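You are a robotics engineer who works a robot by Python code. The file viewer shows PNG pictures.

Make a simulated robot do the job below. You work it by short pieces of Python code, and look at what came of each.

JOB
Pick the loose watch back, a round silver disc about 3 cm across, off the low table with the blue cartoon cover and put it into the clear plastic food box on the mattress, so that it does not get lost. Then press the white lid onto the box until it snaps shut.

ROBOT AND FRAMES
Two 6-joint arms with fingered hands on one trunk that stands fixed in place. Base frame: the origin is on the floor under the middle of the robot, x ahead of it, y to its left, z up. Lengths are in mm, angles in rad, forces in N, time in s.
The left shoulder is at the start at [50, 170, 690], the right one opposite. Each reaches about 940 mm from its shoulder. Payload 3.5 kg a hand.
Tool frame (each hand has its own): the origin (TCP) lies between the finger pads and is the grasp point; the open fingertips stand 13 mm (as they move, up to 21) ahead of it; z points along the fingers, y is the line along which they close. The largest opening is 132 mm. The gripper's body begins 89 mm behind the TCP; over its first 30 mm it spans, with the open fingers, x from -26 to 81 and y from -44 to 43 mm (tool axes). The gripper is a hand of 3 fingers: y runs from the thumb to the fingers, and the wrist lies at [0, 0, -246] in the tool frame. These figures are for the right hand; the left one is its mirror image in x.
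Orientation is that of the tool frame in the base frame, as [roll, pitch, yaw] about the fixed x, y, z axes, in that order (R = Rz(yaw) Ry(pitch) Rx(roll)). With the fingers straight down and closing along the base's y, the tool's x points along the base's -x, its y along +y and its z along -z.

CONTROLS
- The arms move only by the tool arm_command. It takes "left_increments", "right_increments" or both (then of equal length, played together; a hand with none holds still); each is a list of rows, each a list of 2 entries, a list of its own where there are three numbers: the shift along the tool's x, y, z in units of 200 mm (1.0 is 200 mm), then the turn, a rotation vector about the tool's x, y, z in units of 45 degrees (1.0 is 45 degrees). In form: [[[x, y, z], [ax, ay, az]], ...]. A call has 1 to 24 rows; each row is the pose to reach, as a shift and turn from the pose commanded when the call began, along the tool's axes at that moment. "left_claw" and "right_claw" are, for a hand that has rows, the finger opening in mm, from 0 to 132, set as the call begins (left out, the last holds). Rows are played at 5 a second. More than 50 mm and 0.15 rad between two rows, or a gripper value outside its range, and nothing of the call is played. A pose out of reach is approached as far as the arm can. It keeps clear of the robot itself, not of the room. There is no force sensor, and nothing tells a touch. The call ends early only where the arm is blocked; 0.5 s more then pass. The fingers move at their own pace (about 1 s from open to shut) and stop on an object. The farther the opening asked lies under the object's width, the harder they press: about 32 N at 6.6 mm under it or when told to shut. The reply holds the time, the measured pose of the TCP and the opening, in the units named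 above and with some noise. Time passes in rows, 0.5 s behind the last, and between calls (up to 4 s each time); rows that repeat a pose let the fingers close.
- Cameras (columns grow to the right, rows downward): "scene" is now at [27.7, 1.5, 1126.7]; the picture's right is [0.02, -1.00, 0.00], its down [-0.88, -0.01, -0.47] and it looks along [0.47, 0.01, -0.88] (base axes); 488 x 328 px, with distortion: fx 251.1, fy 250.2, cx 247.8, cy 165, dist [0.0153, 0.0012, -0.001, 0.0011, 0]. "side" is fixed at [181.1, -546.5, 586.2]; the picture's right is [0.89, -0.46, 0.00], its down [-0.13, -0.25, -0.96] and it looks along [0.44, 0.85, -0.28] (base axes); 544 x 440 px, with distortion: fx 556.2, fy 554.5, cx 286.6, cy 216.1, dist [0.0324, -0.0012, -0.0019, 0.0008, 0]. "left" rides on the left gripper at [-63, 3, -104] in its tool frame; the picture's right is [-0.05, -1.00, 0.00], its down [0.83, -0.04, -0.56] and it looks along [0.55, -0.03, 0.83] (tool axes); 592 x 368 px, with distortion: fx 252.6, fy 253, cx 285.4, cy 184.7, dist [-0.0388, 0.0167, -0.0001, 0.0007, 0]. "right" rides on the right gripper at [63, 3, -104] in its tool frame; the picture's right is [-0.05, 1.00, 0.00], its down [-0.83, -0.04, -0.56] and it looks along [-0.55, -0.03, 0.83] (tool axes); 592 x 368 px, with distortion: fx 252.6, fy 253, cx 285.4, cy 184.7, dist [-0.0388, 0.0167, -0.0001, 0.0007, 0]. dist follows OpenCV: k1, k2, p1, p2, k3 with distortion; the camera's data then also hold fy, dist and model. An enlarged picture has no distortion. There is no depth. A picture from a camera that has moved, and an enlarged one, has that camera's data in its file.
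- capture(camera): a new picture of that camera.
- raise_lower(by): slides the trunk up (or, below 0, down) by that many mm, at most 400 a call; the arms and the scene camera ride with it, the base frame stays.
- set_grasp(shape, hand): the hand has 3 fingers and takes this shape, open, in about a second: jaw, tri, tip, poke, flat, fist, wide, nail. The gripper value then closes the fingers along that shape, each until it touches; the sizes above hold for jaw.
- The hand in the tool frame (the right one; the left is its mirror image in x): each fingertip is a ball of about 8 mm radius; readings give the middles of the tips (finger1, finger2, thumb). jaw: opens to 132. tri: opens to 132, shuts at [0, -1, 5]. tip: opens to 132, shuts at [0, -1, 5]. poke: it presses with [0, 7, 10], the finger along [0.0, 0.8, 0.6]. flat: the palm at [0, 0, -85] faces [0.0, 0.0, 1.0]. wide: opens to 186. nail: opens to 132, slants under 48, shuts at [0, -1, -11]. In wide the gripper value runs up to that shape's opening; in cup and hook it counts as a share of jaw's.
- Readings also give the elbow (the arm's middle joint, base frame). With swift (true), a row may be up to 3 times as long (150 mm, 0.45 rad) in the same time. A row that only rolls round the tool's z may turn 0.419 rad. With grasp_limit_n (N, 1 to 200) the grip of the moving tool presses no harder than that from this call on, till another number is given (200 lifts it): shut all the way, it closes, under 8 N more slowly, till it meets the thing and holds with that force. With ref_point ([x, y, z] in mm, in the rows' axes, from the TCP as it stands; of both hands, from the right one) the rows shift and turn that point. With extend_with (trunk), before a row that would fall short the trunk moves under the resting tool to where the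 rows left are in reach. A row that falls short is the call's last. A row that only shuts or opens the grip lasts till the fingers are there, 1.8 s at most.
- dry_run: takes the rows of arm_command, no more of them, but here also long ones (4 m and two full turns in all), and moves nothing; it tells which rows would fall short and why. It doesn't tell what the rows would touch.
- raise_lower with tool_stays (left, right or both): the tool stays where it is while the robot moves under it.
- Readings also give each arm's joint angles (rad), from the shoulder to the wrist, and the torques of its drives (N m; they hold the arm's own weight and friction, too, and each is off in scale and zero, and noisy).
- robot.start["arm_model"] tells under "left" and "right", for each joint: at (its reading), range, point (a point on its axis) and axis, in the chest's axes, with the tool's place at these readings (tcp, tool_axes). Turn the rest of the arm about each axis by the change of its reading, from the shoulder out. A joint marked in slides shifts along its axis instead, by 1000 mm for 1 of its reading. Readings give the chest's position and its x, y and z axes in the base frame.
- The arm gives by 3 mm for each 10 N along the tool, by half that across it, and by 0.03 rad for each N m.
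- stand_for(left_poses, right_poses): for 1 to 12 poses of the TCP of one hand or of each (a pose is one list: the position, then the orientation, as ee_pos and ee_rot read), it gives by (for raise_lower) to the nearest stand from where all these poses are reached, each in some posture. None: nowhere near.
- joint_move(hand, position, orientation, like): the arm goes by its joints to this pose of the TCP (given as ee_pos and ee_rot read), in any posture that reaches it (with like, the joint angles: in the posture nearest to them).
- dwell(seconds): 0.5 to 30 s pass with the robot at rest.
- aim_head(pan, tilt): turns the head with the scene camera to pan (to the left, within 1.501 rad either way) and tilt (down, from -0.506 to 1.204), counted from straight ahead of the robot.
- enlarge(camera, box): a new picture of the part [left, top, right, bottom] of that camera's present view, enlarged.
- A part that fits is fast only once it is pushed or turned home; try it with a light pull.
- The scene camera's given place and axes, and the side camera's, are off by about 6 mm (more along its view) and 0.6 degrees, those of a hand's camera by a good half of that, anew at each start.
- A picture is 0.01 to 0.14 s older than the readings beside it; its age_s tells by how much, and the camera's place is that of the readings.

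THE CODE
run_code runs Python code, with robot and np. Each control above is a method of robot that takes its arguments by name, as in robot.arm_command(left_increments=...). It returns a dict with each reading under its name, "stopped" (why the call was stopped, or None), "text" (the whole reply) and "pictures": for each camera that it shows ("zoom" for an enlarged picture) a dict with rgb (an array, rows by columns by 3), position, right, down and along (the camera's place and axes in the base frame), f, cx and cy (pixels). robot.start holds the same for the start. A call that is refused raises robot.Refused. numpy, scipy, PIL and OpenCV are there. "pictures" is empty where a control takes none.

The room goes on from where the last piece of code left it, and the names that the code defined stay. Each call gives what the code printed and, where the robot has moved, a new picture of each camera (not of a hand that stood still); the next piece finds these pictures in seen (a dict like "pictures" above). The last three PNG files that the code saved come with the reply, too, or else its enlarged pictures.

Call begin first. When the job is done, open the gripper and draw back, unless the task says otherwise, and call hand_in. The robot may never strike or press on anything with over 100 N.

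Request:
begin()

```text
The code runs in /workdir/runs/start0.
time_s: 0.0
left_ee_pos: [557.9, 401.6, 565.8]
left_ee_rot: [3.142, 0.001, 3.141]
left_grip_width: 131.9
left_shape: jaw
left_fingertips: [[-12.5, 73.9, 4.7], [12.0, 74.2, 4.7], [0.1, -75.0, 3.3]]
left_joint angles: [0.428, 1.789, 0.0, 0.152, 0.0, -1.789, 1.143]
left_joint torques: [0.59, 16.46, 0.48, 4.3, -0.03, 0.04, 0.01]
left_elbow: [467.9, 360.4, 790.4]
right_ee_pos: [665.3, -79.5, 515.8]
right_ee_rot: [-3.141, 0.001, 3.142]
right_grip_width: 131.9
right_shape: jaw
right_fingertips: [[12.5, 73.9, 5.8], [-12.3, 73.8, 5.5], [0.1, -75.1, 4.3]]
right_joint angles: [-0.147, 1.688, 0.0, 0.206, 0.0, -1.688, -1.424]
right_joint torques: [-0.62, 13.15, 0.33, 3.23, -0.15, 0.27, -0.19]
right_elbow: [565.5, -92.5, 752.1]
trunk travel left (down, up): [-175.0, 535.0]
chest position: [0.1, 1.2, 689.6]
chest axes: [[1.0, 0.0, -0.0003], [0.0, 1.0, -0.0004], [0.0003, 0.0004, 1.0]]
head pan, tilt: [0.016, 1.077]
at 0 s; pictures: scene, right, left, side
```

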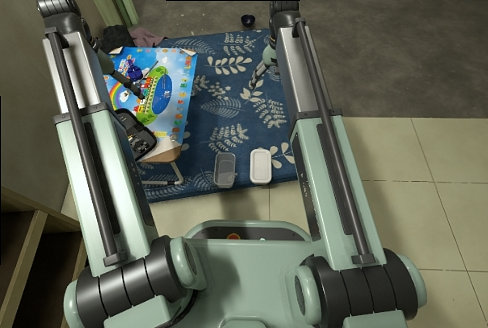

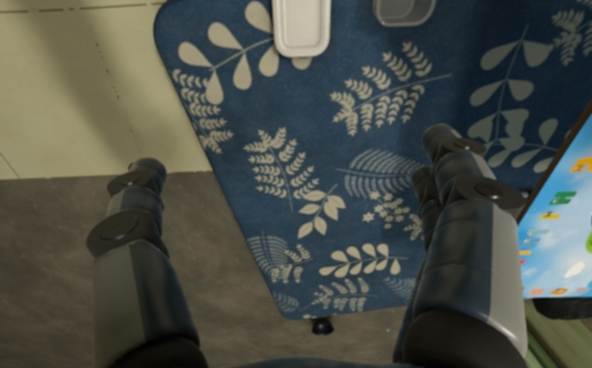

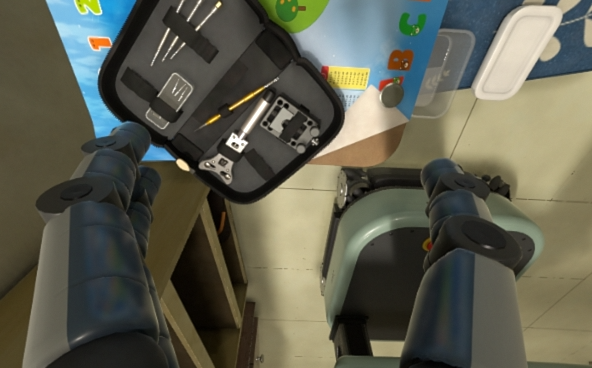

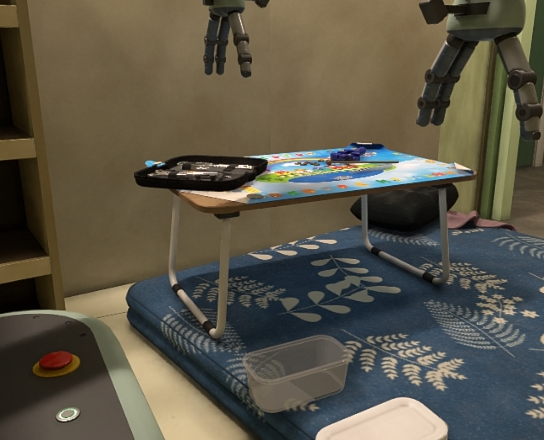

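```python
import numpy as np, json
from PIL import Image
print(robot.start.keys())
for k,v in robot.start['pictures'].items():
    print(k, {a:(b if a!='rgb' else b.shape) for a,b in v.items()})
print(robot.start['arm_model'])
z1=robot.enlarge(camera='left', box=[330,40,450,140])
z2=robot.enlarge(camera='scene', box=[100,90,220,190])
z3=robot.enlarge(camera='side', box=[150,130,330,230])
```

```text
dict_keys(['stopped', 'text', 'time_s', 'left_ee_pos', 'left_ee_rot', 'left_grip_width', 'left_shape', 'left_fingertips', 'left_joint angles', 'left_joint torques', 'left_elbow', 'right_ee_pos', 'right_ee_rot', 'right_grip_width', 'right_shape', 'right_fingertips', 'right_joint angles', 'right_joint torques', 'right_elbow', 'trunk travel left (down, up)', 'chest position', 'chest axes', 'head pan, tilt', 'pictures', 'arm_model'])
scene {'position': array([  27.7,    1.5, 1126.7]), 'right': array([ 1.630e-02, -9.999e-01,  4.000e-04]), 'down': array([-0.8807, -0.0145, -0.4734]), 'along': array([ 0.4734,  0.0074, -0.8808]), 'f': 251.1, 'cx': 247.8, 'cy': 165.0, 'fy': 250.2, 'dist': array([ 0.0153,  0.0012, -0.001 ,  0.0011,  0.    ]), 'model': 'radial', 'age_s': 0.123, 'rgb': (328, 488, 3)}
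right {'position': array([602. , -76.4, 620.4]), 'right': array([5.300e-02, 9.986e-01, 6.000e-04]), 'down': array([ 0.83  , -0.0443,  0.556 ]), 'along': array([ 0.5552, -0.029 , -0.8312]), 'f': 252.6, 'cx': 285.4, 'cy': 184.7, 'fy': 253.0, 'dist': array([-0.0388,  0.0167, -0.0001,  0.0007,  0.    ]), 'model': 'radial', 'age_s': 0.126, 'rgb': (368, 592, 3)}
left {'position': array([620.5, 405.5, 670.3]), 'right': array([ 5.280e-02, -9.986e-01, -8.000e-04]), 'down': array([-0.8307, -0.0445,  0.5549]), 'along': array([-0.5542, -0.0285, -0.832 ]), 'f': 252.6, 'cx': 285.4, 'cy': 184.7, 'fy': 253.0, 'dist': array([-0.0388,  0.0167, -0.0001,  0.0007,  0.    ]), 'model': 'radial', 'age_s': 0.109, 'rgb': (368, 592, 3)}
side {'position': array([ 181.1, -546.5,  586.2]), 'right': array([ 0.8867, -0.4624,  0.    ]), 'down': array([-0.1295, -0.2484, -0.96  ]), 'along': array([ 0.4439,  0.8512, -0.2801]), 'f': 556.2, 'cx': 286.6, 'cy': 216.1, 'fy': 554.5, 'dist': array([ 0.0324, -0.0012, -0.0019,  0.0008,  0.    ]), 'model': 'radial', 'age_s': 0.134, 'rgb': (440, 544, 3)}
{'left': {'at': [0.42761, 1.78949, 0.0, 0.15219, -0.0007, -1.78879, 1.14354], 'range': [[-1.8675, 1.8675], [0.66323, 2.40855], [0.0, 0.0], [0.0, 0.27925], [-2.86234, 2.86234], [-2.00713, 2.00713], [-3.00197, 3.00197]], 'point': [[49.9, 169.8, -129.2], [49.8, 169.7, 0.8], [316.3, 291.1, 66.0], [469.2, 360.8, 103.4], [469.2, 360.8, 103.4], [558.0, 401.3, 125.1], [558.1, 401.4, 60.1]], 'axis': [[-0.0003, -0.0004, 1.0], [0.4146, -0.91, -0.0002], [0.0, 0.0, 0.0], [0.8883, 0.4047, 0.2173], [-0.8883, -0.4047, -0.2173], [0.4148, -0.9099, -0.0009], [-0.0006, -0.0013, 1.0]], 'slides': [False, False, False, True, False, False, False], 'tcp': [558.2, 401.6, -121.2], 'tool_axes': [[-1.0, -0.0004, -0.0006], [-0.0004, 1.0, 0.0013],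 [0.0006, 0.0013, -1.0]]}, 'right': {'at': [-0.14713, 1.68826, 0.0, 0.20612, 0.0, -1.68826, -1.42367], 'range': [[-1.8675, 1.8675], [0.66323, 2.40855], [0.0, 0.0], [0.0, 0.27925], [-2.86234, 2.86234], [-2.00713, 2.00713], [-3.00197, 3.00197]], 'point': [[49.9, -170.2, -129.3], [49.8, -170.3, 0.7], [344.5, -126.6, 35.9], [566.7, -93.6, 62.5], [566.7, -93.6, 62.5], [664.9, -79.1, 74.3], [664.9, -79.1, 9.3]], 'axis': [[0.0003, 0.0004, -1.0], [0.1466, -0.9892, -0.0003], [0.0, 0.0, 0.0], [0.9823, 0.1456, 0.1176], [0.9823, 0.1456, 0.1176], [0.1466, -0.9892, -0.0003], [0.0004, 0.0003, -1.0]], 'slides': [False, False, False, True, False, False, False], 'tcp': [665.0, -79.0, -172.1], 'tool_axes': [[-1.0, 0.0, -0.0004], [0.0, 1.0, 0.0003], [0.0004, 0.0003, -1.0]]}}
at 0 s; pictures: 002_zoom.png, 003_zoom.png, 004_zoom.png
```

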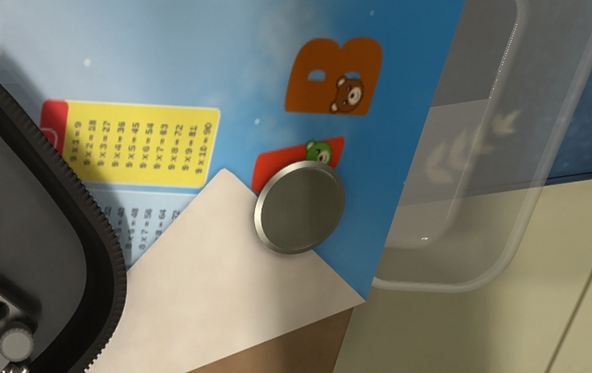

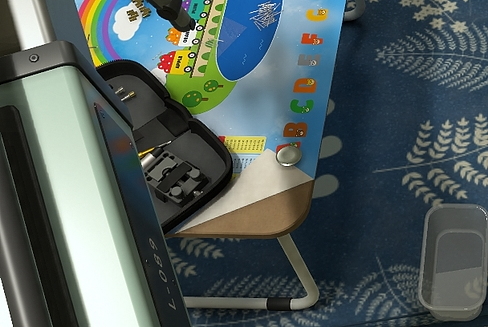

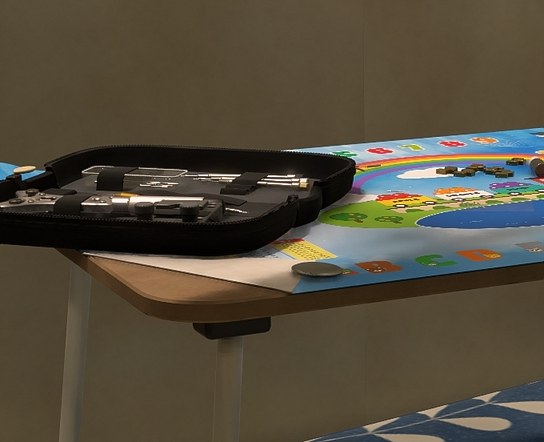

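```python
import cv2
from scipy.spatial.transform import Rotation as Rot
def ray(p,u,v):
    fy=p.get('fy',p['f'])
    if 'dist' in p and p['dist'] is not None:
        K=np.array([[p['f'],0,p['cx']],[0,fy,p['cy']],[0,0,1.]])
        xy=cv2.undistortPoints(np.array([[[u,v]]],float),K,np.array(p['dist'],float))[0,0]
    else:
        xy=np.array([(u-p['cx'])/p['f'],(v-p['cy'])/fy])
    d=xy[0]*np.array(p['right'])+xy[1]*np.array(p['down'])+np.array(p['along'])
    return np.array(p['position'],float), d/np.linalg.norm(d)
def tri(*rays):
    A=np.zeros((3,3));b=np.zeros(3)
    for o,d in rays:
        M=np.eye(3)-np.outer(d,d);A+=M;b+=M@o
    x=np.linalg.solve(A,b)
    return x,[float(np.linalg.norm(np.cross(x-o,d))) for o,d in rays]
def onz(p,u,v,z):
    o,d=ray(p,u,v); return o+d*(z-o[2])/d[2]
def proj(p,X):
    X=np.atleast_2d(X)-np.array(p['position'])
    c=np.stack([X@np.array(p['right']),X@np.array(p['down']),X@np.array(p['along'])],1)
    fy=p.get('fy',p['f'])
    K=np.array([[p['f'],0,p['cx']],[0,fy,p['cy']],[0,0,1.]])
    d=np.array(p['dist'],float) if p.get('dist') is not None else np.zeros(5)
    return cv2.projectPoints(c,np.zeros(3),np.zeros(3),K,d)[0][:,0]
np.set_printoptions(precision=1,suppress=True)
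Z=lambda r:r['pictures']['zoom']
print({a:(b if a!='rgb' else b.shape) for a,b in Z(z1).items()})
r1=ray(Z(z1),299.5,207);r2=ray(Z(z2),289,156.5);r3=ray(Z(z3),317,268.5)
print(tri(r1,r2,r3),tri(r1,r3),tri(r2,r3),tri(r1,r2))
z4=robot.enlarge(camera='scene', box=[100,30,220,120])
z5=robot.enlarge(camera='scene', box=[200,135,290,200])
z6=robot.enlarge(camera='side', box=[230,310,460,440])
```

```text
{'position': array([620.5, 405.5, 670.3]), 'right': array([ 0.1, -1. , -0. ]), 'down': array([-0.8, -0. ,  0.6]), 'along': array([-0.6, -0. , -0.8]), 'f': 919.6, 'cx': -90.7, 'cy': 535.9, 'age_s': 0.109, 'rgb': (373, 592, 3)}
(array([549.8, 277.5, 360.2]), [2.990783765488515, 3.9090520770443207, 1.9783251855735655]) (array([549.7, 273.9, 359.4]), [0.05757132147711026, 0.05757132147723325]) (array([552.3, 282.4, 356.6]), [1.141292504145732, 1.141292504145774]) (array([548.8, 278. , 363.3]), [3.0159912482405002, 3.0159912482404914])
at 0 s; pictures: 005_zoom.png, 006_zoom.png, 007_zoom.png
```

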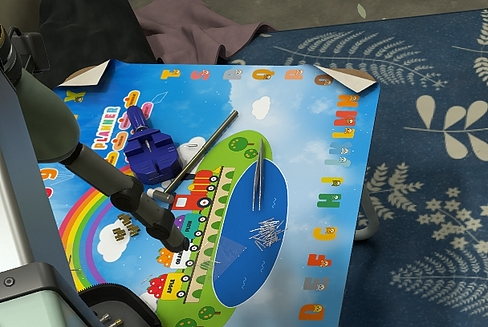

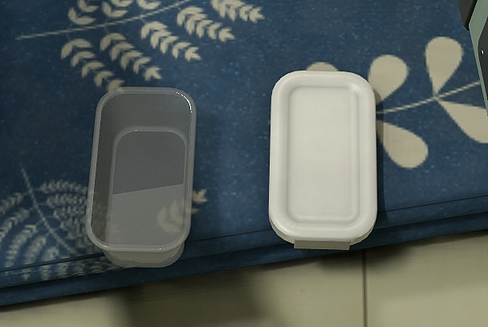

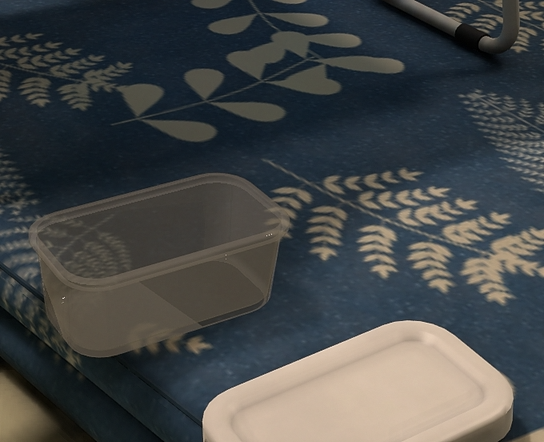

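```python
s5=Z(z5);s6=Z(z6)
print(tri(ray(s5,142,170),ray(s6,160,228)))
print(tri(ray(s5,322,155),ray(s6,360,392)))
for z in (100,110,120,130,140,150,160):
    print(z,onz(s5,142,170,z),onz(s6,160,228,z),onz(s5,322,155,z),onz(s6,360,392,z))
Image.fromarray(s5['rgb']).resize((1464,981),Image.LANCZOS).save('a.png')
Image.fromarray(s6['rgb']).resize((1360,1105),Image.LANCZOS).save('b.png')
```

```text
(array([539.9, 111.1, 141. ]), [2.853139147684975, 2.8531391476852233])
(array([576. , -49.8, 111.9]), [5.463533306500308, 5.463533306500522])
100 [558.  116.1 100. ] [576.9 173.2 100. ] [576.3 -49.  100. ] [592.8 -36.  100. ]
110 [552.8 115.  110. ] [568.7 158.4 110. ] [571.  -48.5 110. ] [584.4 -46.5 110. ]
120 [547.7 113.9 120. ] [560.6 143.6 120. ] [565.6 -48.  120. ] [575.9 -57.  120. ]
130 [542.5 112.8 130. ] [552.5 128.8 130. ] [560.3 -47.5 130. ] [567.4 -67.5 130. ]
140 [537.3 111.6 140. ] [544.3 114.  140. ] [554.9 -47.  140. ] [559. -78. 140.]
150 [532.2 110.5 150. ] [536.2  99.2 150. ] [549.6 -46.5 150. ] [550.5 -88.5 150. ]
160 [527.  109.4 160. ] [528.   84.3 160. ] [544.2 -46.  160. ] [542. -99. 160.]
at 0 s; pictures: a.png, b.png
```

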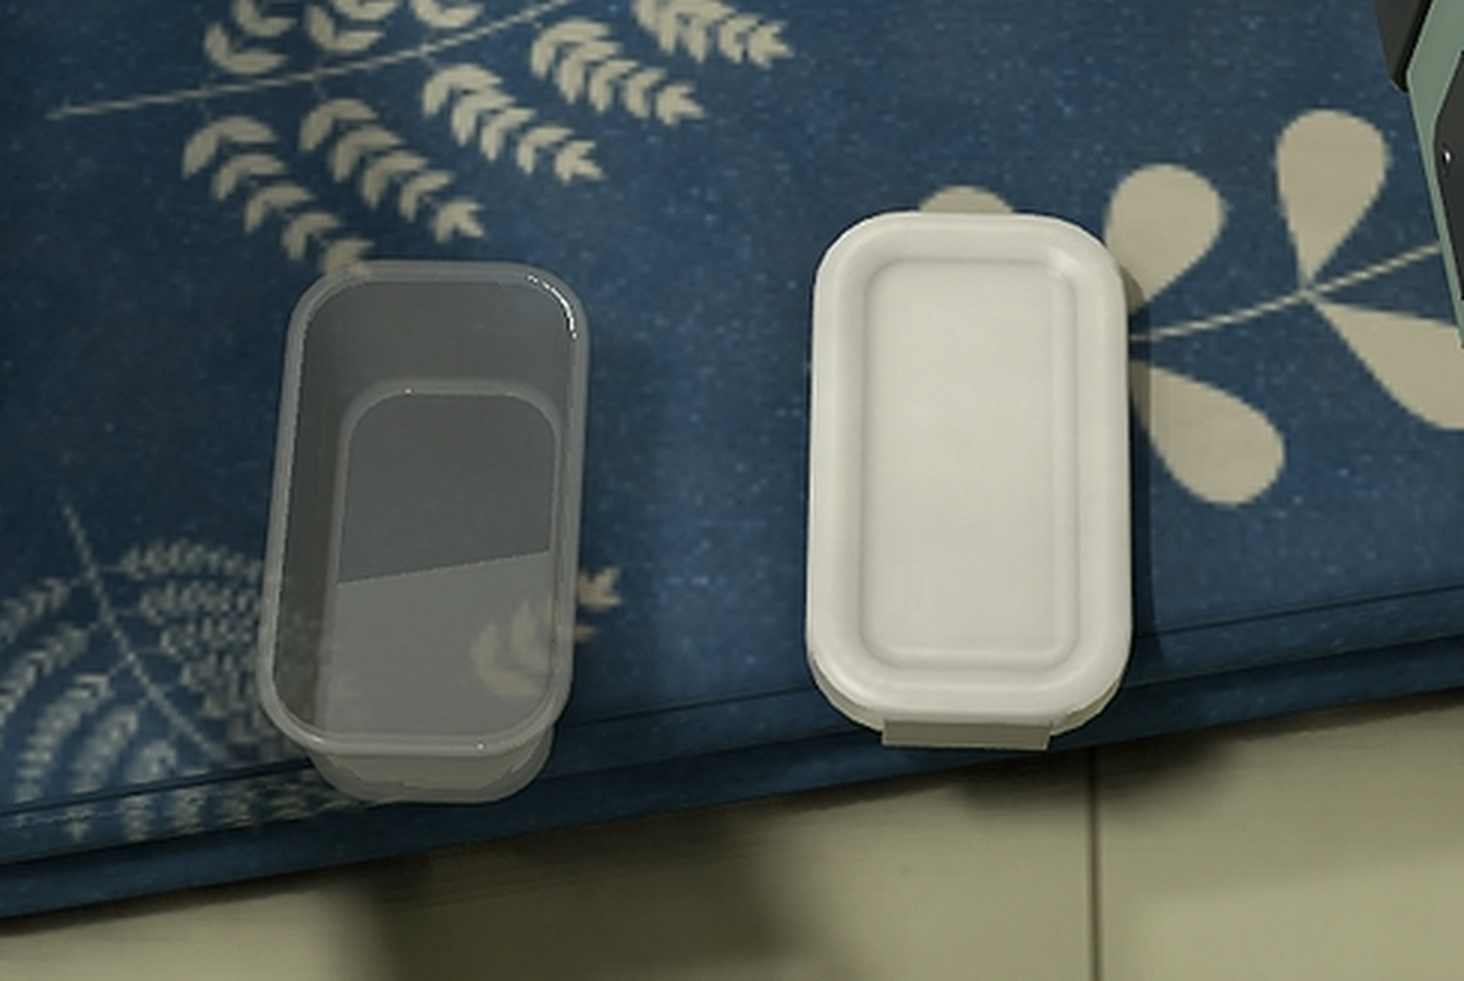

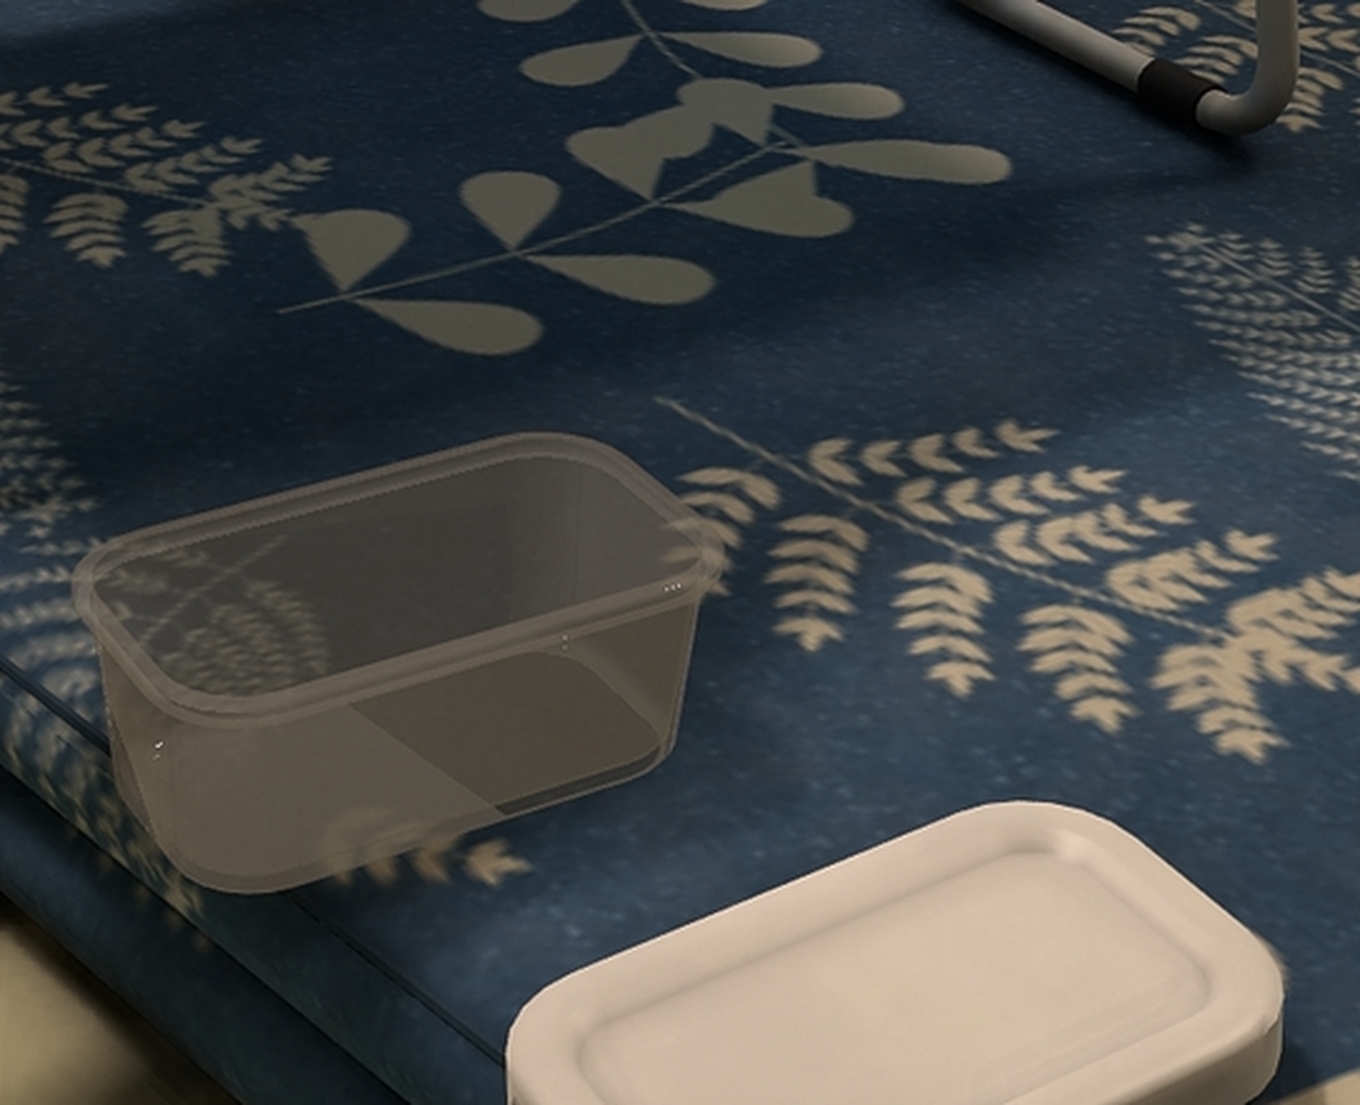

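```python
np.set_printoptions(precision=2,suppress=True)
def R_of(rpy): return Rot.from_euler('xyz',rpy).as_matrix()
def Rdown(yaw_deg):
    # fingers down; tool y along base direction (90+yaw) deg
    return Rot.from_euler('z',yaw_deg,degrees=True).as_matrix()@np.diag([-1.,1,-1])
cmd={h:[np.array(robot.start[h+'_ee_pos'],float),R_of(robot.start[h+'_ee_rot'])] for h in ('left','right')}
last=robot.start
def show(r,h):
    print(h,'t',r['time_s'],'pos',r[h+'_ee_pos'],'rot',r[h+'_ee_rot'],'w',r[h+'_grip_width'],'stopped',r['stopped'])
def sync(r,h):
    cmd[h]=[np.array(r[h+'_ee_pos'],float),R_of(r[h+'_ee_rot'])]
def rows_for(h,poses):
    p0,R0=cmd[h]
    return [[list(map(float,R0.T@(p-p0)/200)),list(map(float,Rot.from_matrix(R0.T@R).as_rotvec()/(np.pi/4)))] for p,R in poses]
def play(h,poses,claw=None,quiet=False,**kw):
    global last
    a={h+'_increments':rows_for(h,poses)}
    if claw is not None:a[h+'_claw']=claw
    r=robot.arm_command(**a,**kw); last=r
    cmd[h]=[np.array(poses[-1][0],float),poses[-1][1]]
    if r['stopped']:
        print('STOP',r['text']); sync(r,h)
    if not quiet: show(r,h)
    return r
def move(h,p=None,R=None,claw=None,step=25,rstep=0.12,hold=0,**kw):
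    p0,R0=cmd[h]
    p=p0 if p is None else np.array(p,float); R=R0 if R is None else R
    rv=Rot.from_matrix(R0.T@R).as_rotvec()
    n=max(1,int(np.ceil(np.linalg.norm(p-p0)/step)),int(np.ceil(np.linalg.norm(rv)/rstep)))
    poses=[(p0+(p-p0)*i/n,R0@Rot.from_rotvec(rv*i/n).as_matrix()) for i in range(1,n+1)]+[(p,R)]*hold
    for i in range(0,len(poses),24):
        r=play(h,poses[i:i+24],claw,**kw)
        if r['stopped']:break
    return r
r=robot.set_grasp(shape='nail',hand='left'); print(r['text'])
r=move('left',[550,277,480],Rdown(-98),claw=42)
print(r['text'])
```

```text
time_s: 0.9
left_ee_pos: [558.0, 401.8, 565.8]
left_ee_rot: [3.142, 0.001, 3.141]
left_grip_width: 131.9
left_shape: nail
left_fingertips: [[-12.5, 73.9, 4.7], [12.0, 74.2, 4.7], [0.1, -75.0, 3.3]]
left_joint angles: [0.428, 1.789, 0.0, 0.152, 0.0, -1.789, 1.143]
left_joint torques: [0.43, 16.87, 0.42, 4.05, -0.05, 0.08, -0.01]
left_elbow: [469.1, 360.9, 790.2]
right_ee_pos: [665.4, -79.3, 516.0]
right_ee_rot: [-3.141, 0.001, 3.142]
right_grip_width: 131.9
right_shape: jaw
right_fingertips: [[12.5, 73.9, 5.8], [-12.3, 73.8, 5.5], [0.1, -75.1, 4.3]]
right_joint angles: [-0.148, 1.688, 0.0, 0.206, 0.0, -1.689, -1.422]
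right_joint torques: [-0.18, 13.03, 0.15, 3.25, -0.16, 0.33, -0.14]
right_elbow: [565.5, -92.5, 752.1]
trunk travel left (down, up): [-175.0, 535.0]
chest position: [0.1, 1.2, 689.6]
chest axes: [[1.0, 0.0, -0.0003], [0.0, 1.0, -0.0004], [0.0003, 0.0004, 1.0]]
head pan, tilt: [0.016, 1.077]
left t 5.2 pos [551.2, 277.3, 481.9] rot [3.141, -0.001, 1.435] w 41.2 stopped None
time_s: 5.2
left_ee_pos: [551.2, 277.3, 481.9]
left_ee_rot: [3.141, -0.001, 1.435]
left_grip_width: 41.2
left_shape: nail
left_fingertips: [[-12.2, 27.4, -11.4], [12.4, 27.8, -11.1], [0.8, -28.6, -12.1]]
left_joint angles: [0.211, 1.648, 0.0, 0.094, -0.002, -1.648, -0.349]
left_joint torques: [0.26, 15.85, 0.55, 2.01, -0.05, -0.02, 0.09]
left_elbow: [450.4, 256.1, 722.6]
right_ee_pos: [665.4, -79.4, 516.0]
right_ee_rot: [-3.141, 0.001, 3.142]
right_grip_width: 131.9
right_shape: jaw
right_fingertips: [[12.5, 73.9, 5.8], [-12.3, 73.8, 5.5], [0.1, -75.1, 4.3]]
right_joint angles: [-0.148, 1.688, 0.0, 0.206, 0.0, -1.689, -1.422]
right_joint torques: [-0.38, 12.92, 0.32, 3.26, -0.12, 0.29, -0.14]
right_elbow: [565.5, -92.5, 752.1]
left joints allow a turn about the tool's z of: [2.618, -3.316]
trunk travel left (down, up): [-175.0, 535.0]
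chest position: [0.1, 1.1, 689.6]
chest axes: [[1.0, 0.0, -0.0002], [0.0, 1.0, -0.0002], [0.0002, 0.0002, 1.0]]
head pan, tilt: [0.016, 1.077]
at 5 s; pictures: scene, left, side
```

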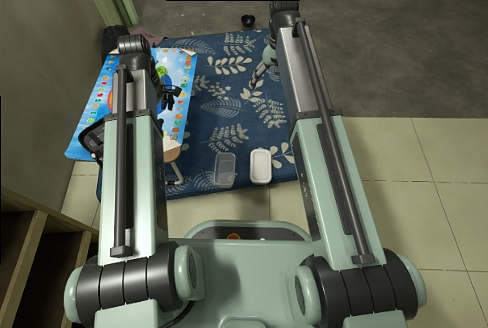

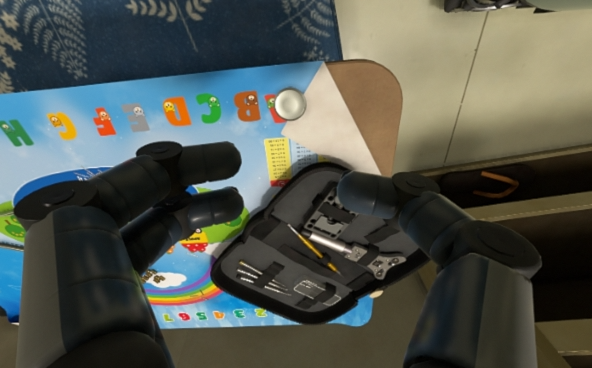

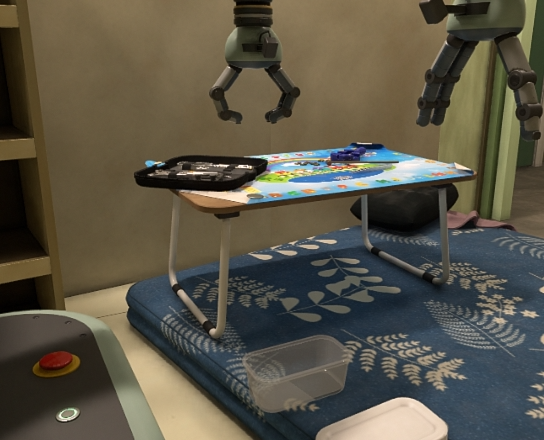

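```python
def zoom_at(cam,X,half=40,pic=None):
    p=pic or robot.capture(camera=cam)['pictures'][cam]
    u,v=proj(p,X)[0]
    H,W=p['rgb'].shape[:2]
    hw=half*W/H
    u=np.clip(u,hw,W-hw);v=np.clip(v,half,H-half)
    return robot.enlarge(camera=cam,box=[int(u-hw),int(v-half),int(u+hw),int(v+half)])['pictures']['zoom']
D=np.array([550,277,360.])
za=zoom_at('left',D,35)
r=move('left',[550,277,410],hold=2)
zb=zoom_at('left',D,45)
zc=zoom_at('side',D+[0,0,20],45)
print(proj(za,D),proj(zb,D),proj(zc,D))
```

```text
left t 6.5 pos [549.3, 276.7, 410.2] rot [-3.14, -0.001, 1.435] w 41.2 stopped None
[[298.18 188.5 ]] [[297.04 189.19]] [[276.48 279.68]]
at 7 s; pictures: scene, left, side, 012_zoom.png, 015_zoom.png, 017_zoom.png
```

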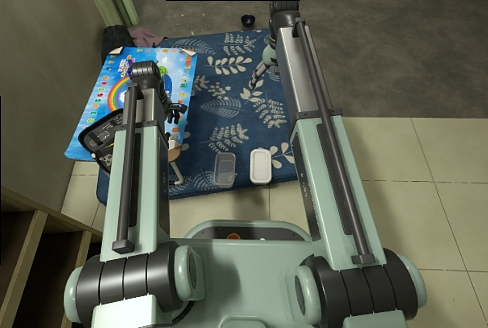

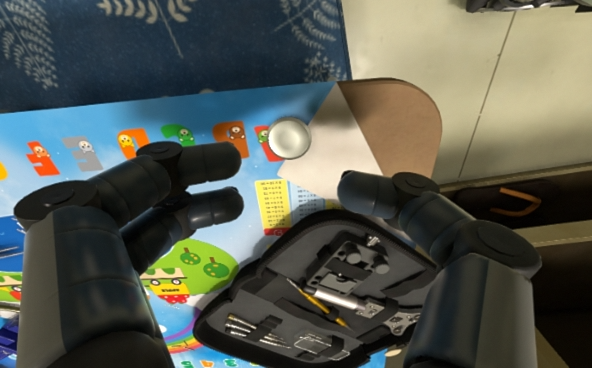

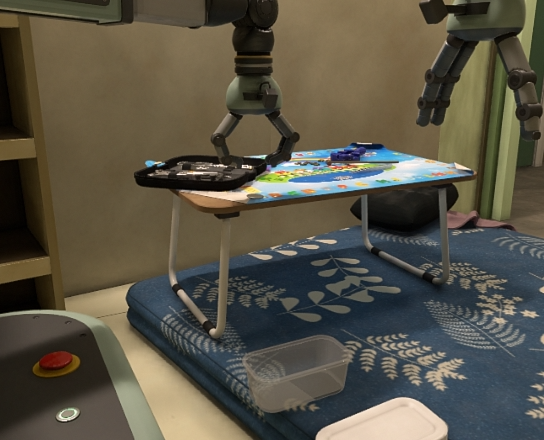

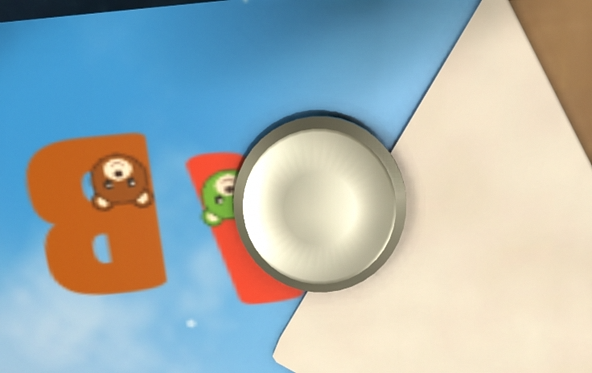

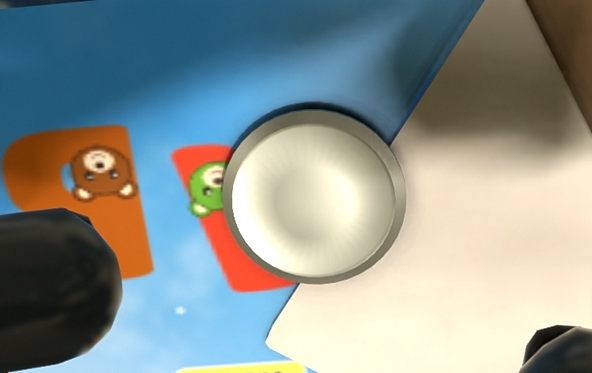

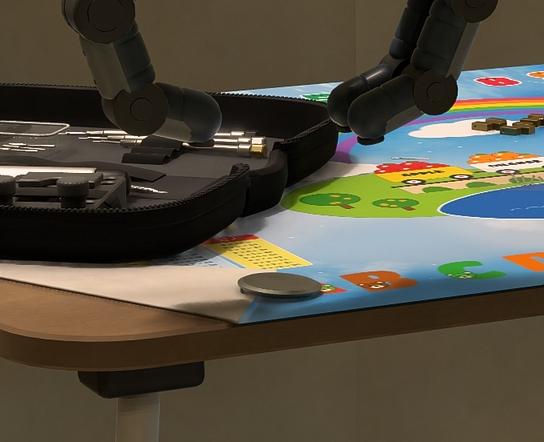

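```python
Z1=Z(z1)
print('disc',tri(ray(za,320,204),ray(zb,314,196),ray(Z1,299.5,207)))
print('disc+side',tri(ray(za,320,204),ray(zb,314,196),ray(Z1,299.5,207),ray(zc,280,284)))
print('fold tip',tri(ray(za,273,356),ray(zb,265,343),ray(Z1,225,169)))
print('dot',tri(ray(za,191,323),ray(zb,180,310),ray(Z1,257,121)))
print('bear',tri(ray(za,118,167),ray(zb,99,159),ray(Z1,354,96)))
for z in (355,358,360,362,364):
    print(z,onz(za,320,204,z),onz(zb,314,196,z),onz(Z1,299.5,207,z),np.linalg.norm(onz(za,234,204,z)-onz(za,406,204,z)),np.linalg.norm(onz(zb,222,196,z)-onz(zb,406,196,z)))
zd=robot.enlarge(camera='side',box=[225,170,285,215])['pictures']['zoom']
print(last['left_fingertips'])
```

```text
disc (array([548.22, 277.01, 364.59]), [2.2966079079585104, 1.0634790496934419, 2.8199630618657583])
disc+side (array([548.66, 276.93, 360.56]), [3.46043652888559, 1.7165813123211031, 2.7705584734700905, 3.01280211083425])
fold tip (array([558.55, 303.48, 363.69]), [2.1438911514091057, 0.8462301646031986, 2.5478478508018965])
dot (array([572.54, 296.67, 362.03]), [2.224398874719463, 0.9744978201406351, 2.7761619087859177])
bear (array([581.08, 268.99, 361.73]), [2.180487885976042, 0.9862168128318473, 2.7980945354737106])
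355 [546.55 281.36 355.  ] [547.5  280.56 355.  ] [548.71 272.04 355.  ] 29.873816867702804 30.482317496530403
358 [546.53 280.5  358.  ] [547.44 279.27 358.  ] [549.4  273.31 358.  ] 29.48364947282648 29.904636179476803
360 [546.52 279.92 360.  ] [547.39 278.4  360.  ] [549.85 274.16 360.  ] 29.22353787624227 29.51951530144104
362 [546.51 279.34 362.  ] [547.35 277.54 362.  ] [550.31 275.01 362.  ] 28.963426279657945 29.134394423405276
364 [546.5  278.76 364.  ] [547.31 276.68 364.  ] [550.76 275.85 364.  ] 28.703314683073735 28.74927354536951
[[-12.2, 27.4, -11.4], [12.4, 27.8, -11.1], [0.8, -28.6, -12.1]]
at 7 s; pictures: 019_zoom.png
```

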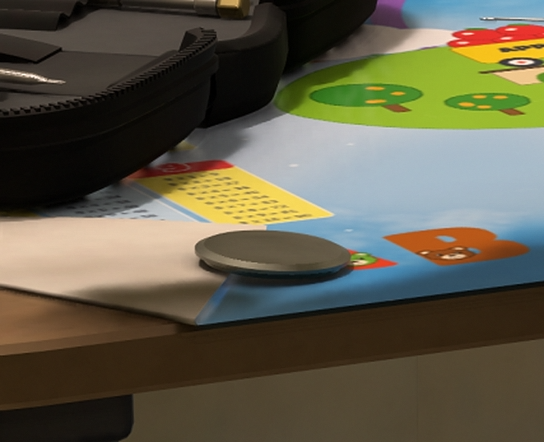

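```python
def Rax(ax,deg): return Rot.from_euler(ax,deg,degrees=True).as_matrix()
calL=[]
F=np.array([585,300,360.])
def snap(cam,X,half,store):
    robot.dwell(seconds=0.5)
    z=zoom_at(cam,X,half); store.append(z); return z
snap('left',F,60,calL)
for p,R in [([570,290,470],Rdown(-98)),([570,290,470],Rax('x',20)@Rdown(-98)),([570,260,470],Rax('x',-15)@Rdown(-98)),
            ([570,290,470],Rax('y',20)@Rdown(-98)),([570,290,470],Rax('y',-20)@Rdown(-98)),
            ([570,290,470],Rdown(-8)),([570,290,470],Rdown(-188)),([570,290,460],Rdown(-140))]:
    r=move('left',p,R,hold=1)
    if r['stopped']:break
    snap('left',F,60,calL)
r=move('left',[548,277,440],Rdown(-98))
W=np.vstack([np.hstack([cv2.resize(calL[3*i+j]['rgb'],(395,249)) for j in range(3)]) for i in range(3)])
Image.fromarray(W).save('a.png')
```

```text
left t 8.1 pos [570.0, 289.6, 471.1] rot [3.141, -0.001, 1.435] w 41.2 stopped None
left t 9.7 pos [570.4, 290.8, 472.0] rot [-3.091, -0.348, 1.425] w 41.2 stopped None
left t 11.9 pos [569.9, 261.0, 471.4] rot [3.105, 0.255, 1.426] w 41.2 stopped None
left t 13.7 pos [572.5, 289.2, 472.5] rot [-2.797, 0.048, 1.445] w 40.9 stopped None
left t 15.8 pos [569.5, 290.8, 472.1] rot [2.796, -0.053, 1.443] w 40.9 stopped None
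left t 19.8 pos [570.1, 289.8, 472.4] rot [-3.14, -0.002, 3.003] w 40.9 stopped None
left t 23.9 pos [570.0, 290.2, 472.5] rot [3.136, 0.002, -1.478] w 40.9 stopped None
left t 24.4 pos [570.0, 291.6, 472.1] rot [-3.139, 0.001, -1.471] w 40.9 stopped None
left t 25.3 pos [571.1, 292.3, 472.8] rot [-3.138, -0.006, -1.47] w 40.9 stopped None
left t 26.6 pos [568.7, 293.5, 471.0] rot [-3.138, -0.007, -1.468] w 40.9 stopped None
at 27 s; pictures: scene, left, side, a.png
```

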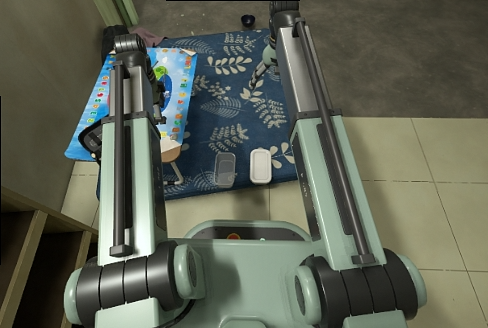

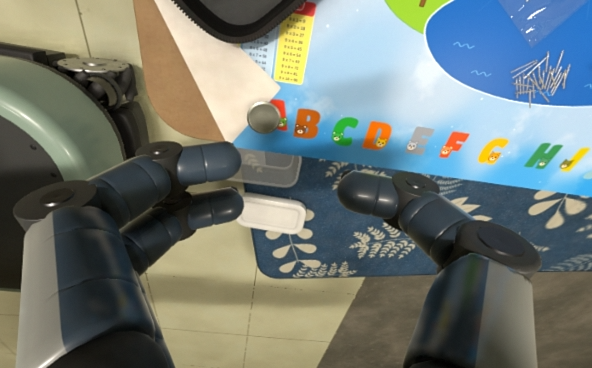

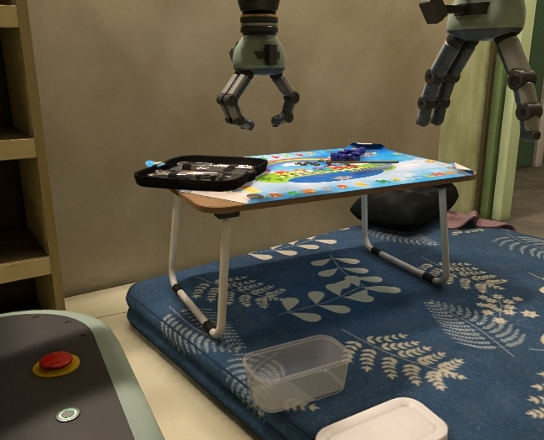

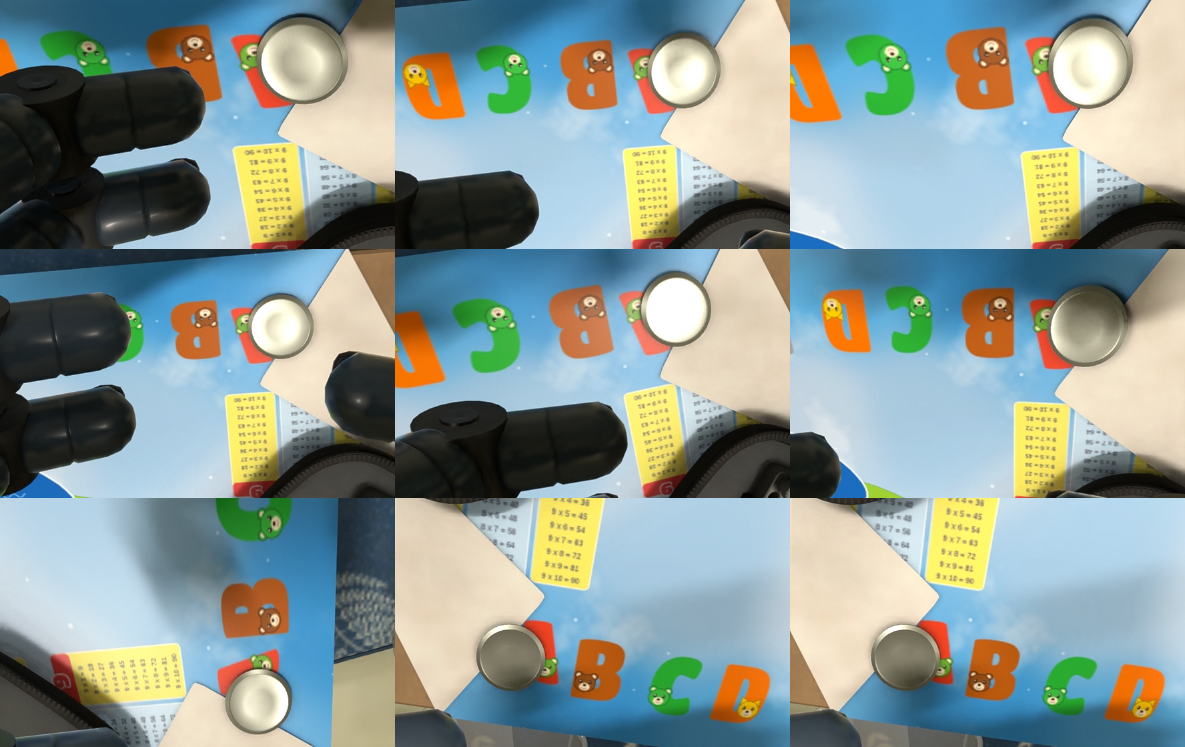

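```python
print(last['text']); print(last.keys())
```

```text
time_s: 26.6
left_ee_pos: [568.7, 293.5, 471.0]
left_ee_rot: [-3.138, -0.007, -1.468]
left_grip_width: 40.9
left_shape: nail
left_fingertips: [[-12.2, 27.4, -11.4], [12.4, 27.8, -11.1], [0.8, -28.6, -12.1]]
left_joint angles: [0.239, 1.625, 0.0, 0.115, 0.007, -1.623, 3.005]
left_joint torques: [0.7, 16.25, 0.59, 0.93, -0.12, -0.09, -0.08]
left_elbow: [472.4, 272.0, 713.7]
left hand out of reach, approached as far as the arm can: row 1 (row 1: joint 6 at its end (1 is at the shoulder); short by 3.0 mm and 0.105 rad)
right_ee_pos: [665.4, -79.4, 516.0]
right_ee_rot: [-3.141, 0.001, 3.142]
right_grip_width: 131.9
right_shape: jaw
right_fingertips: [[12.5, 73.9, 5.8], [-12.3, 73.8, 5.5], [0.1, -75.1, 4.3]]
right_joint angles: [-0.148, 1.688, 0.0, 0.206, 0.0, -1.689, -1.422]
right_joint torques: [-0.36, 12.93, 0.46, 3.56, -0.14, 0.27, -0.15]
right_elbow: [565.5, -92.5, 752.1]
left joints allow a turn about the tool's z of: [5.934, 0.0]
trunk travel left (down, up): [-175.0, 535.0]
chest position: [0.1, 1.1, 689.6]
chest axes: [[1.0, 0.0, -0.0003], [0.0, 1.0, -0.0003], [0.0003, 0.0003, 1.0]]
head pan, tilt: [0.016, 1.077]
dict_keys(['stopped', 'text', 'time_s', 'left_ee_pos', 'left_ee_rot', 'left_grip_width', 'left_shape', 'left_fingertips', 'left_joint angles', 'left_joint torques', 'left_elbow', 'left hand out of reach, approached as far as the arm can', 'right_ee_pos', 'right_ee_rot', 'right_grip_width', 'right_shape', 'right_fingertips', 'right_joint angles', 'right_joint torques', 'right_elbow', "left joints allow a turn about the tool's z of", 'trunk travel left (down, up)', 'chest position', 'chest axes', 'head pan, tilt', 'pictures'])
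at 27 s; pictures: none, as the robot has not moved
```

```python
def play(h,poses,claw=None,quiet=False,**kw):
    global last
    a={h+'_increments':rows_for(h,poses)}
    if claw is not None:a[h+'_claw']=claw
    r=robot.arm_command(**a,**kw); last=r
    cmd[h]=[np.array(poses[-1][0],float),poses[-1][1]]
    short=[k for k in r if 'out of reach' in k or 'short' in k or 'block' in k]
    if short and not r['stopped']: r['stopped']=str([(k,r[k]) for k in short])
    if r['stopped']:
        print('STOP',r['text']); sync(r,h)
    if not quiet: show(r,h)
    return r
sync(last,'left')
for p,R in [([570,290,470],Rdown(30)),([570,290,470],Rdown(-60)),([570,290,470],Rdown(-150)),([570,290,470],Rdown(-195))]:
    r=move('left',p,R,hold=1)
    if r['stopped']:break
    snap('left',F,60,calL)
r=move('left',[548,277,440],Rdown(-98))
sift=cv2.SIFT_create(contrastThreshold=0.02)
from scipy.optimize import least_squares
def camR(p): 
    M=np.stack([p['right'],p['down'],p['along']],1); u,s,vt=np.linalg.svd(M); return u@vt
def corr(p,c):
    q=dict(p); R=camR(p)
    q['position']=np.array(p['position'])+R@c[:3]
    R2=R@Rot.from_rotvec(c[3:6]*1e-3).as_matrix()
    q['right'],q['down'],q['along']=R2[:,0],R2[:,1],R2[:,2]
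    return q
def rays(p,uv):
    d=np.c_[(uv[:,0]-p['cx'])/p['f'],(uv[:,1]-p['cy'])/p.get('fy',p['f']),np.ones(len(uv))]@camR(p).T
    return np.array(p['position']),d/np.linalg.norm(d,axis=1,keepdims=True)
def matches(pics,z0,tol=12):
    fs=[sift.detectAndCompute(cv2.cvtColor(p['rgb'],cv2.COLOR_RGB2GRAY),None) for p in pics]
    out=[]
    for i in range(len(pics)):
        for j in range(i+1,len(pics)):
            if fs[i][1] is None or fs[j][1] is None: continue
            m=cv2.BFMatcher().knnMatch(fs[i][1],fs[j][1],k=2)
            m=[a for a,b in m if a.distance<0.75*b.distance]
            if len(m)<8: continue
            A=np.array([fs[i][0][a.queryIdx].pt for a in m]);B=np.array([fs[j][0][a.trainIdx].pt for a in m])
            o,d=rays(pics[i],A);PA=o+d*((z0-o[2])/d[:,2:3]);o,d=rays(pics[j],B);PB=o+d*((z0-o[2])/d[:,2:3])
            k=np.linalg.norm(PA-PB,axis=1)<tol
            if k.sum()<8: continue
            H,inl=cv2.findHomography(A[k],B[k],cv2.RANSAC,1.5)
            if H is None: continue
            inl=inl[:,0]>0
            if inl.sum()>=8: out.append((i,j,A[k][inl][:40],B[k][inl][:40]))
    return out
def fitcal(pics,ms,z0,c0):
    def res(x):
        P=[corr(p,x[:6]) for p in pics]; rr=[]
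        n=np.array([x[7]*1e-3,x[8]*1e-3,1]); d0=x[6]+n[:2]@c0[:2]
        for i,j,A,B in ms:
            o,d=rays(P[i],A);PA=o+d*((d0-o@n)/(d@n))[:,None];o,d=rays(P[j],B);PB=o+d*((d0-o@n)/(d@n))[:,None]
            rr.append(((PA-PB)[:,:2]/np.sqrt(len(A))).ravel())
        rr.append(x[:3]/3.5*0.7);rr.append(x[3:6]/6*0.7);rr.append(x[7:9]/10*0.7)
        return np.concatenate(rr)
    s=least_squares(res,np.r_[np.zeros(6),z0,0,0])
    print('rms',np.sqrt((s.fun[:-8]**2).sum()/len(ms)),'sd',np.sqrt(np.diag(np.linalg.inv(s.jac.T@s.jac)))*0.7)
    return s.x
picsL=calL+[za,zb]
ms=matches(picsL,360);print(len(ms),[(i,j,len(A)) for i,j,A,B in ms])
xL=fitcal(picsL,ms,360,D);print(xL)
cL=xL[:6]
```

```text
left t 29.0 pos [571.7, 291.5, 471.0] rot [3.137, -0.007, -2.611] w 40.9 stopped None
left t 32.8 pos [571.1, 290.3, 470.2] rot [-3.135, -0.005, 2.097] w 40.9 stopped None
left t 36.6 pos [571.0, 291.7, 470.9] rot [3.14, 0.007, 0.528] w 40.9 stopped None
left t 39.0 pos [570.6, 291.2, 469.7] rot [3.136, 0.004, -0.258] w 40.9 stopped None
left t 43.0 pos [549.4, 276.7, 440.0] rot [-3.138, 0.004, 1.431] w 40.9 stopped None
105 [(0, 1, 40), (0, 2, 40), (0, 3, 40), (0, 4, 40), (0, 5, 40), (0, 6, 40), (0, 7, 40), (0, 8, 40), (0, 9, 40), (0, 10, 40), (0, 11, 40), (0, 12, 40), (0, 13, 40), (0, 14, 40), (1, 2, 40), (1, 3, 40), (1, 4, 40), (1, 5, 40), (1, 6, 40), (1, 7, 40), (1, 8, 40), (1, 9, 40), (1, 10, 40), (1, 11, 40), (1, 12, 40), (1, 13, 39), (1, 14, 32), (2, 3, 40), (2, 4, 40), (2, 5, 40), (2, 6, 40), (2, 7, 40), (2, 8, 40), (2, 9, 40), (2, 10, 40), (2, 11, 40), (2, 12, 40), (2, 13, 40), (2, 14, 40), (3, 4, 40), (3, 5, 40), (3, 6, 40), (3, 7, 40), (3, 8, 40), (3, 9, 40), (3, 10, 40), (3, 11, 40), (3, 12, 40), (3, 13, 40), (3, 14, 28), (4, 5, 40), (4, 6, 40), (4, 7, 40), (4, 8,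 40), (4, 9, 40), (4, 10, 40), (4, 11, 40), (4, 12, 40), (4, 13, 33), (4, 14, 24), (5, 6, 40), (5, 7, 40), (5, 8, 40), (5, 9, 40), (5, 10, 40), (5, 11, 40), (5, 12, 40), (5, 13, 36), (5, 14, 29), (6, 7, 40), (6, 8, 40), (6, 9, 40), (6, 10, 40), (6, 11, 40), (6, 12, 40), (6, 13, 40), (6, 14, 38), (7, 8, 40), (7, 9, 40), (7, 10, 40), (7, 11, 40), (7, 12, 40), (7, 13, 29), (7, 14, 18), (8, 9, 40), (8, 10, 40), (8, 11, 40), (8, 12, 40), (8, 13, 29), (8, 14, 25), (9, 10, 40), (9, 11, 40), (9, 12, 40), (9, 13, 31), (9, 14, 22), (10, 11, 40), (10, 12, 40), (10, 13, 40), (10, 14, 32), (11, 12, 40), (11, 13, 37), (11, 14, 28), (12, 13, 40), (12, 14, 34), (13, 14, 40)]
rms 0.9846755751061129 sd [0.55 0.6  0.49 2.54 2.43 1.82 0.6  6.55 6.05]
[  0.67   3.93   0.67  15.62 -12.67 -11.88 358.01  -0.02  -2.36]
at 43 s; pictures: scene, left, side, 065_zoom.png, 069_zoom.png, 073_zoom.png
```

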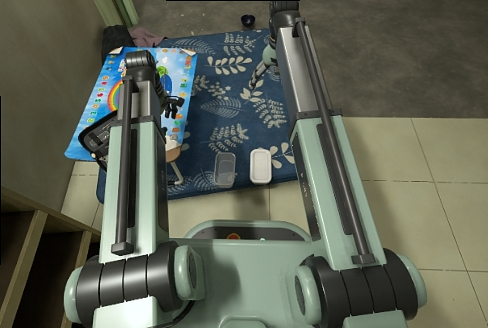

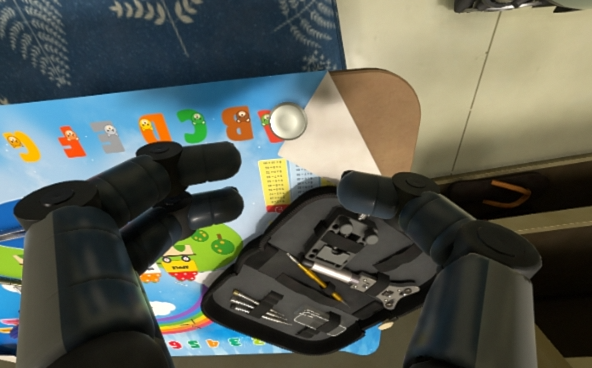

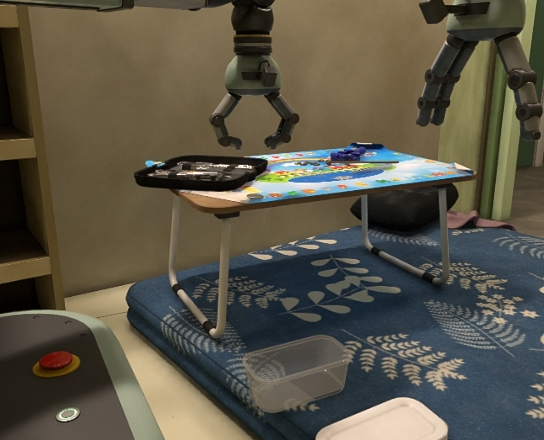

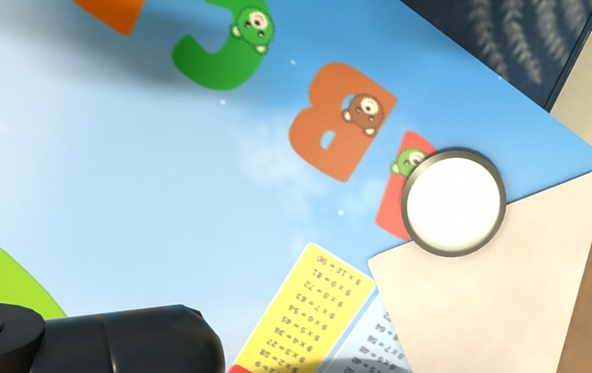

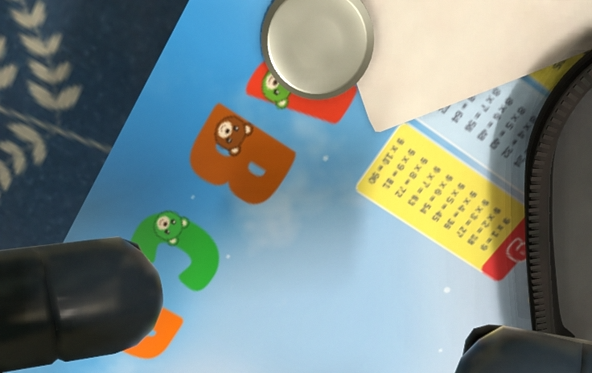

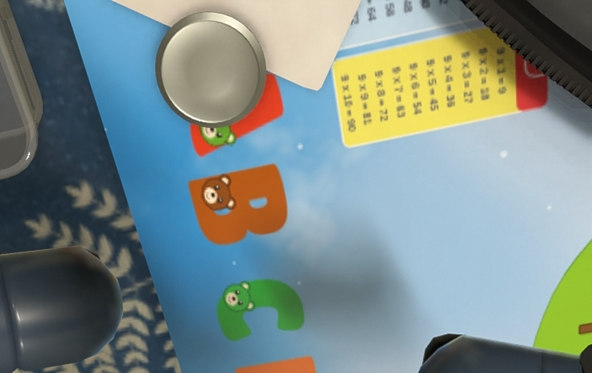

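```python
obs=[(za,320,204),(zb,314,196),(Z1,299.5,207),(calL[10],453.5,202),(calL[12],210.5,68)]
print(tri(*[ray(corr(p,cL),u,v) for p,u,v in obs]))
for p,u,v in obs: print(onz(corr(p,cL),u,v,361))
print('fold tip',tri(*[ray(corr(p,cL),u,v) for p,u,v in [(za,273,356),(zb,265,343),(Z1,225,169),(calL[10],367,261),(calL[12],320,91)]]))
print('dot',tri(*[ray(corr(p,cL),u,v) for p,u,v in [(za,191,323),(zb,180,310),(Z1,257,121),(calL[10],341,212),(calL[12],300,146)]]))
zbc=corr(zb,cL)
print('edge',onz(zbc,0,8,358),onz(corr(za,cL),0,22,358),onz(corr(za,cL),240,0,358))
p=corr(seen['left'],cL)
print(onz(p,330,71,358),onz(p,0,105,358))
print('case',onz(p,322,188,385),onz(p,290,190,385),onz(p,350,190,385))
for t in last['left_fingertips']:
    X=np.array(last['left_ee_pos'])+R_of(last['left_ee_rot'])@np.array(t); print(X,proj(p,X),proj(seen['left'],X),proj(seen['side'],X))
```

```text
(array([549.36, 280.1 , 358.9 ]), [0.23730703131590386, 0.07023659235065012, 2.3081300773655715, 0.7285715414238677, 1.7525271298110812])
[549.53 279.66 361.  ]
[549.26 279.31 361.  ]
[551.77 279.74 361.  ]
[549.31 280.21 361.  ]
[547.33 280.94 361.  ]
fold tip (array([560.12, 307.28, 359.23]), [0.5023947438182886, 0.32135899144717833, 1.9271060134925346, 1.20352196178908, 1.3860769424220298])
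dot (array([574.28, 300.03, 357.8 ]), [0.20822657683300733, 0.11459328896395471, 1.9330183210400764, 1.0424602091435087, 1.388616468961469])
edge [593.47 247.38 358.  ] [598.66 247.65 358.  ] [559.9  247.59 358.  ]
[518.77 247.63 358.  ] [766.73 249.79 358.  ]
case [527.76 325.01 385.  ] [551.98 325.02 385.  ] [506.61 328.4  385.  ]
[574.88 260.84 451.35] [[222.56 153.42]] [[220.69 159.89]] [[271.66 140.76]]
[578.7  285.14 450.95] [[226.04 201.29]] [[224.7  206.48]] [[267.29 138.89]]
[521.24 281.52 452.2 ] [[352.67 188.55]] [[350.41 192.74]] [[235.95 140.82]]
at 43 s; pictures: none, as the robot has not moved
```

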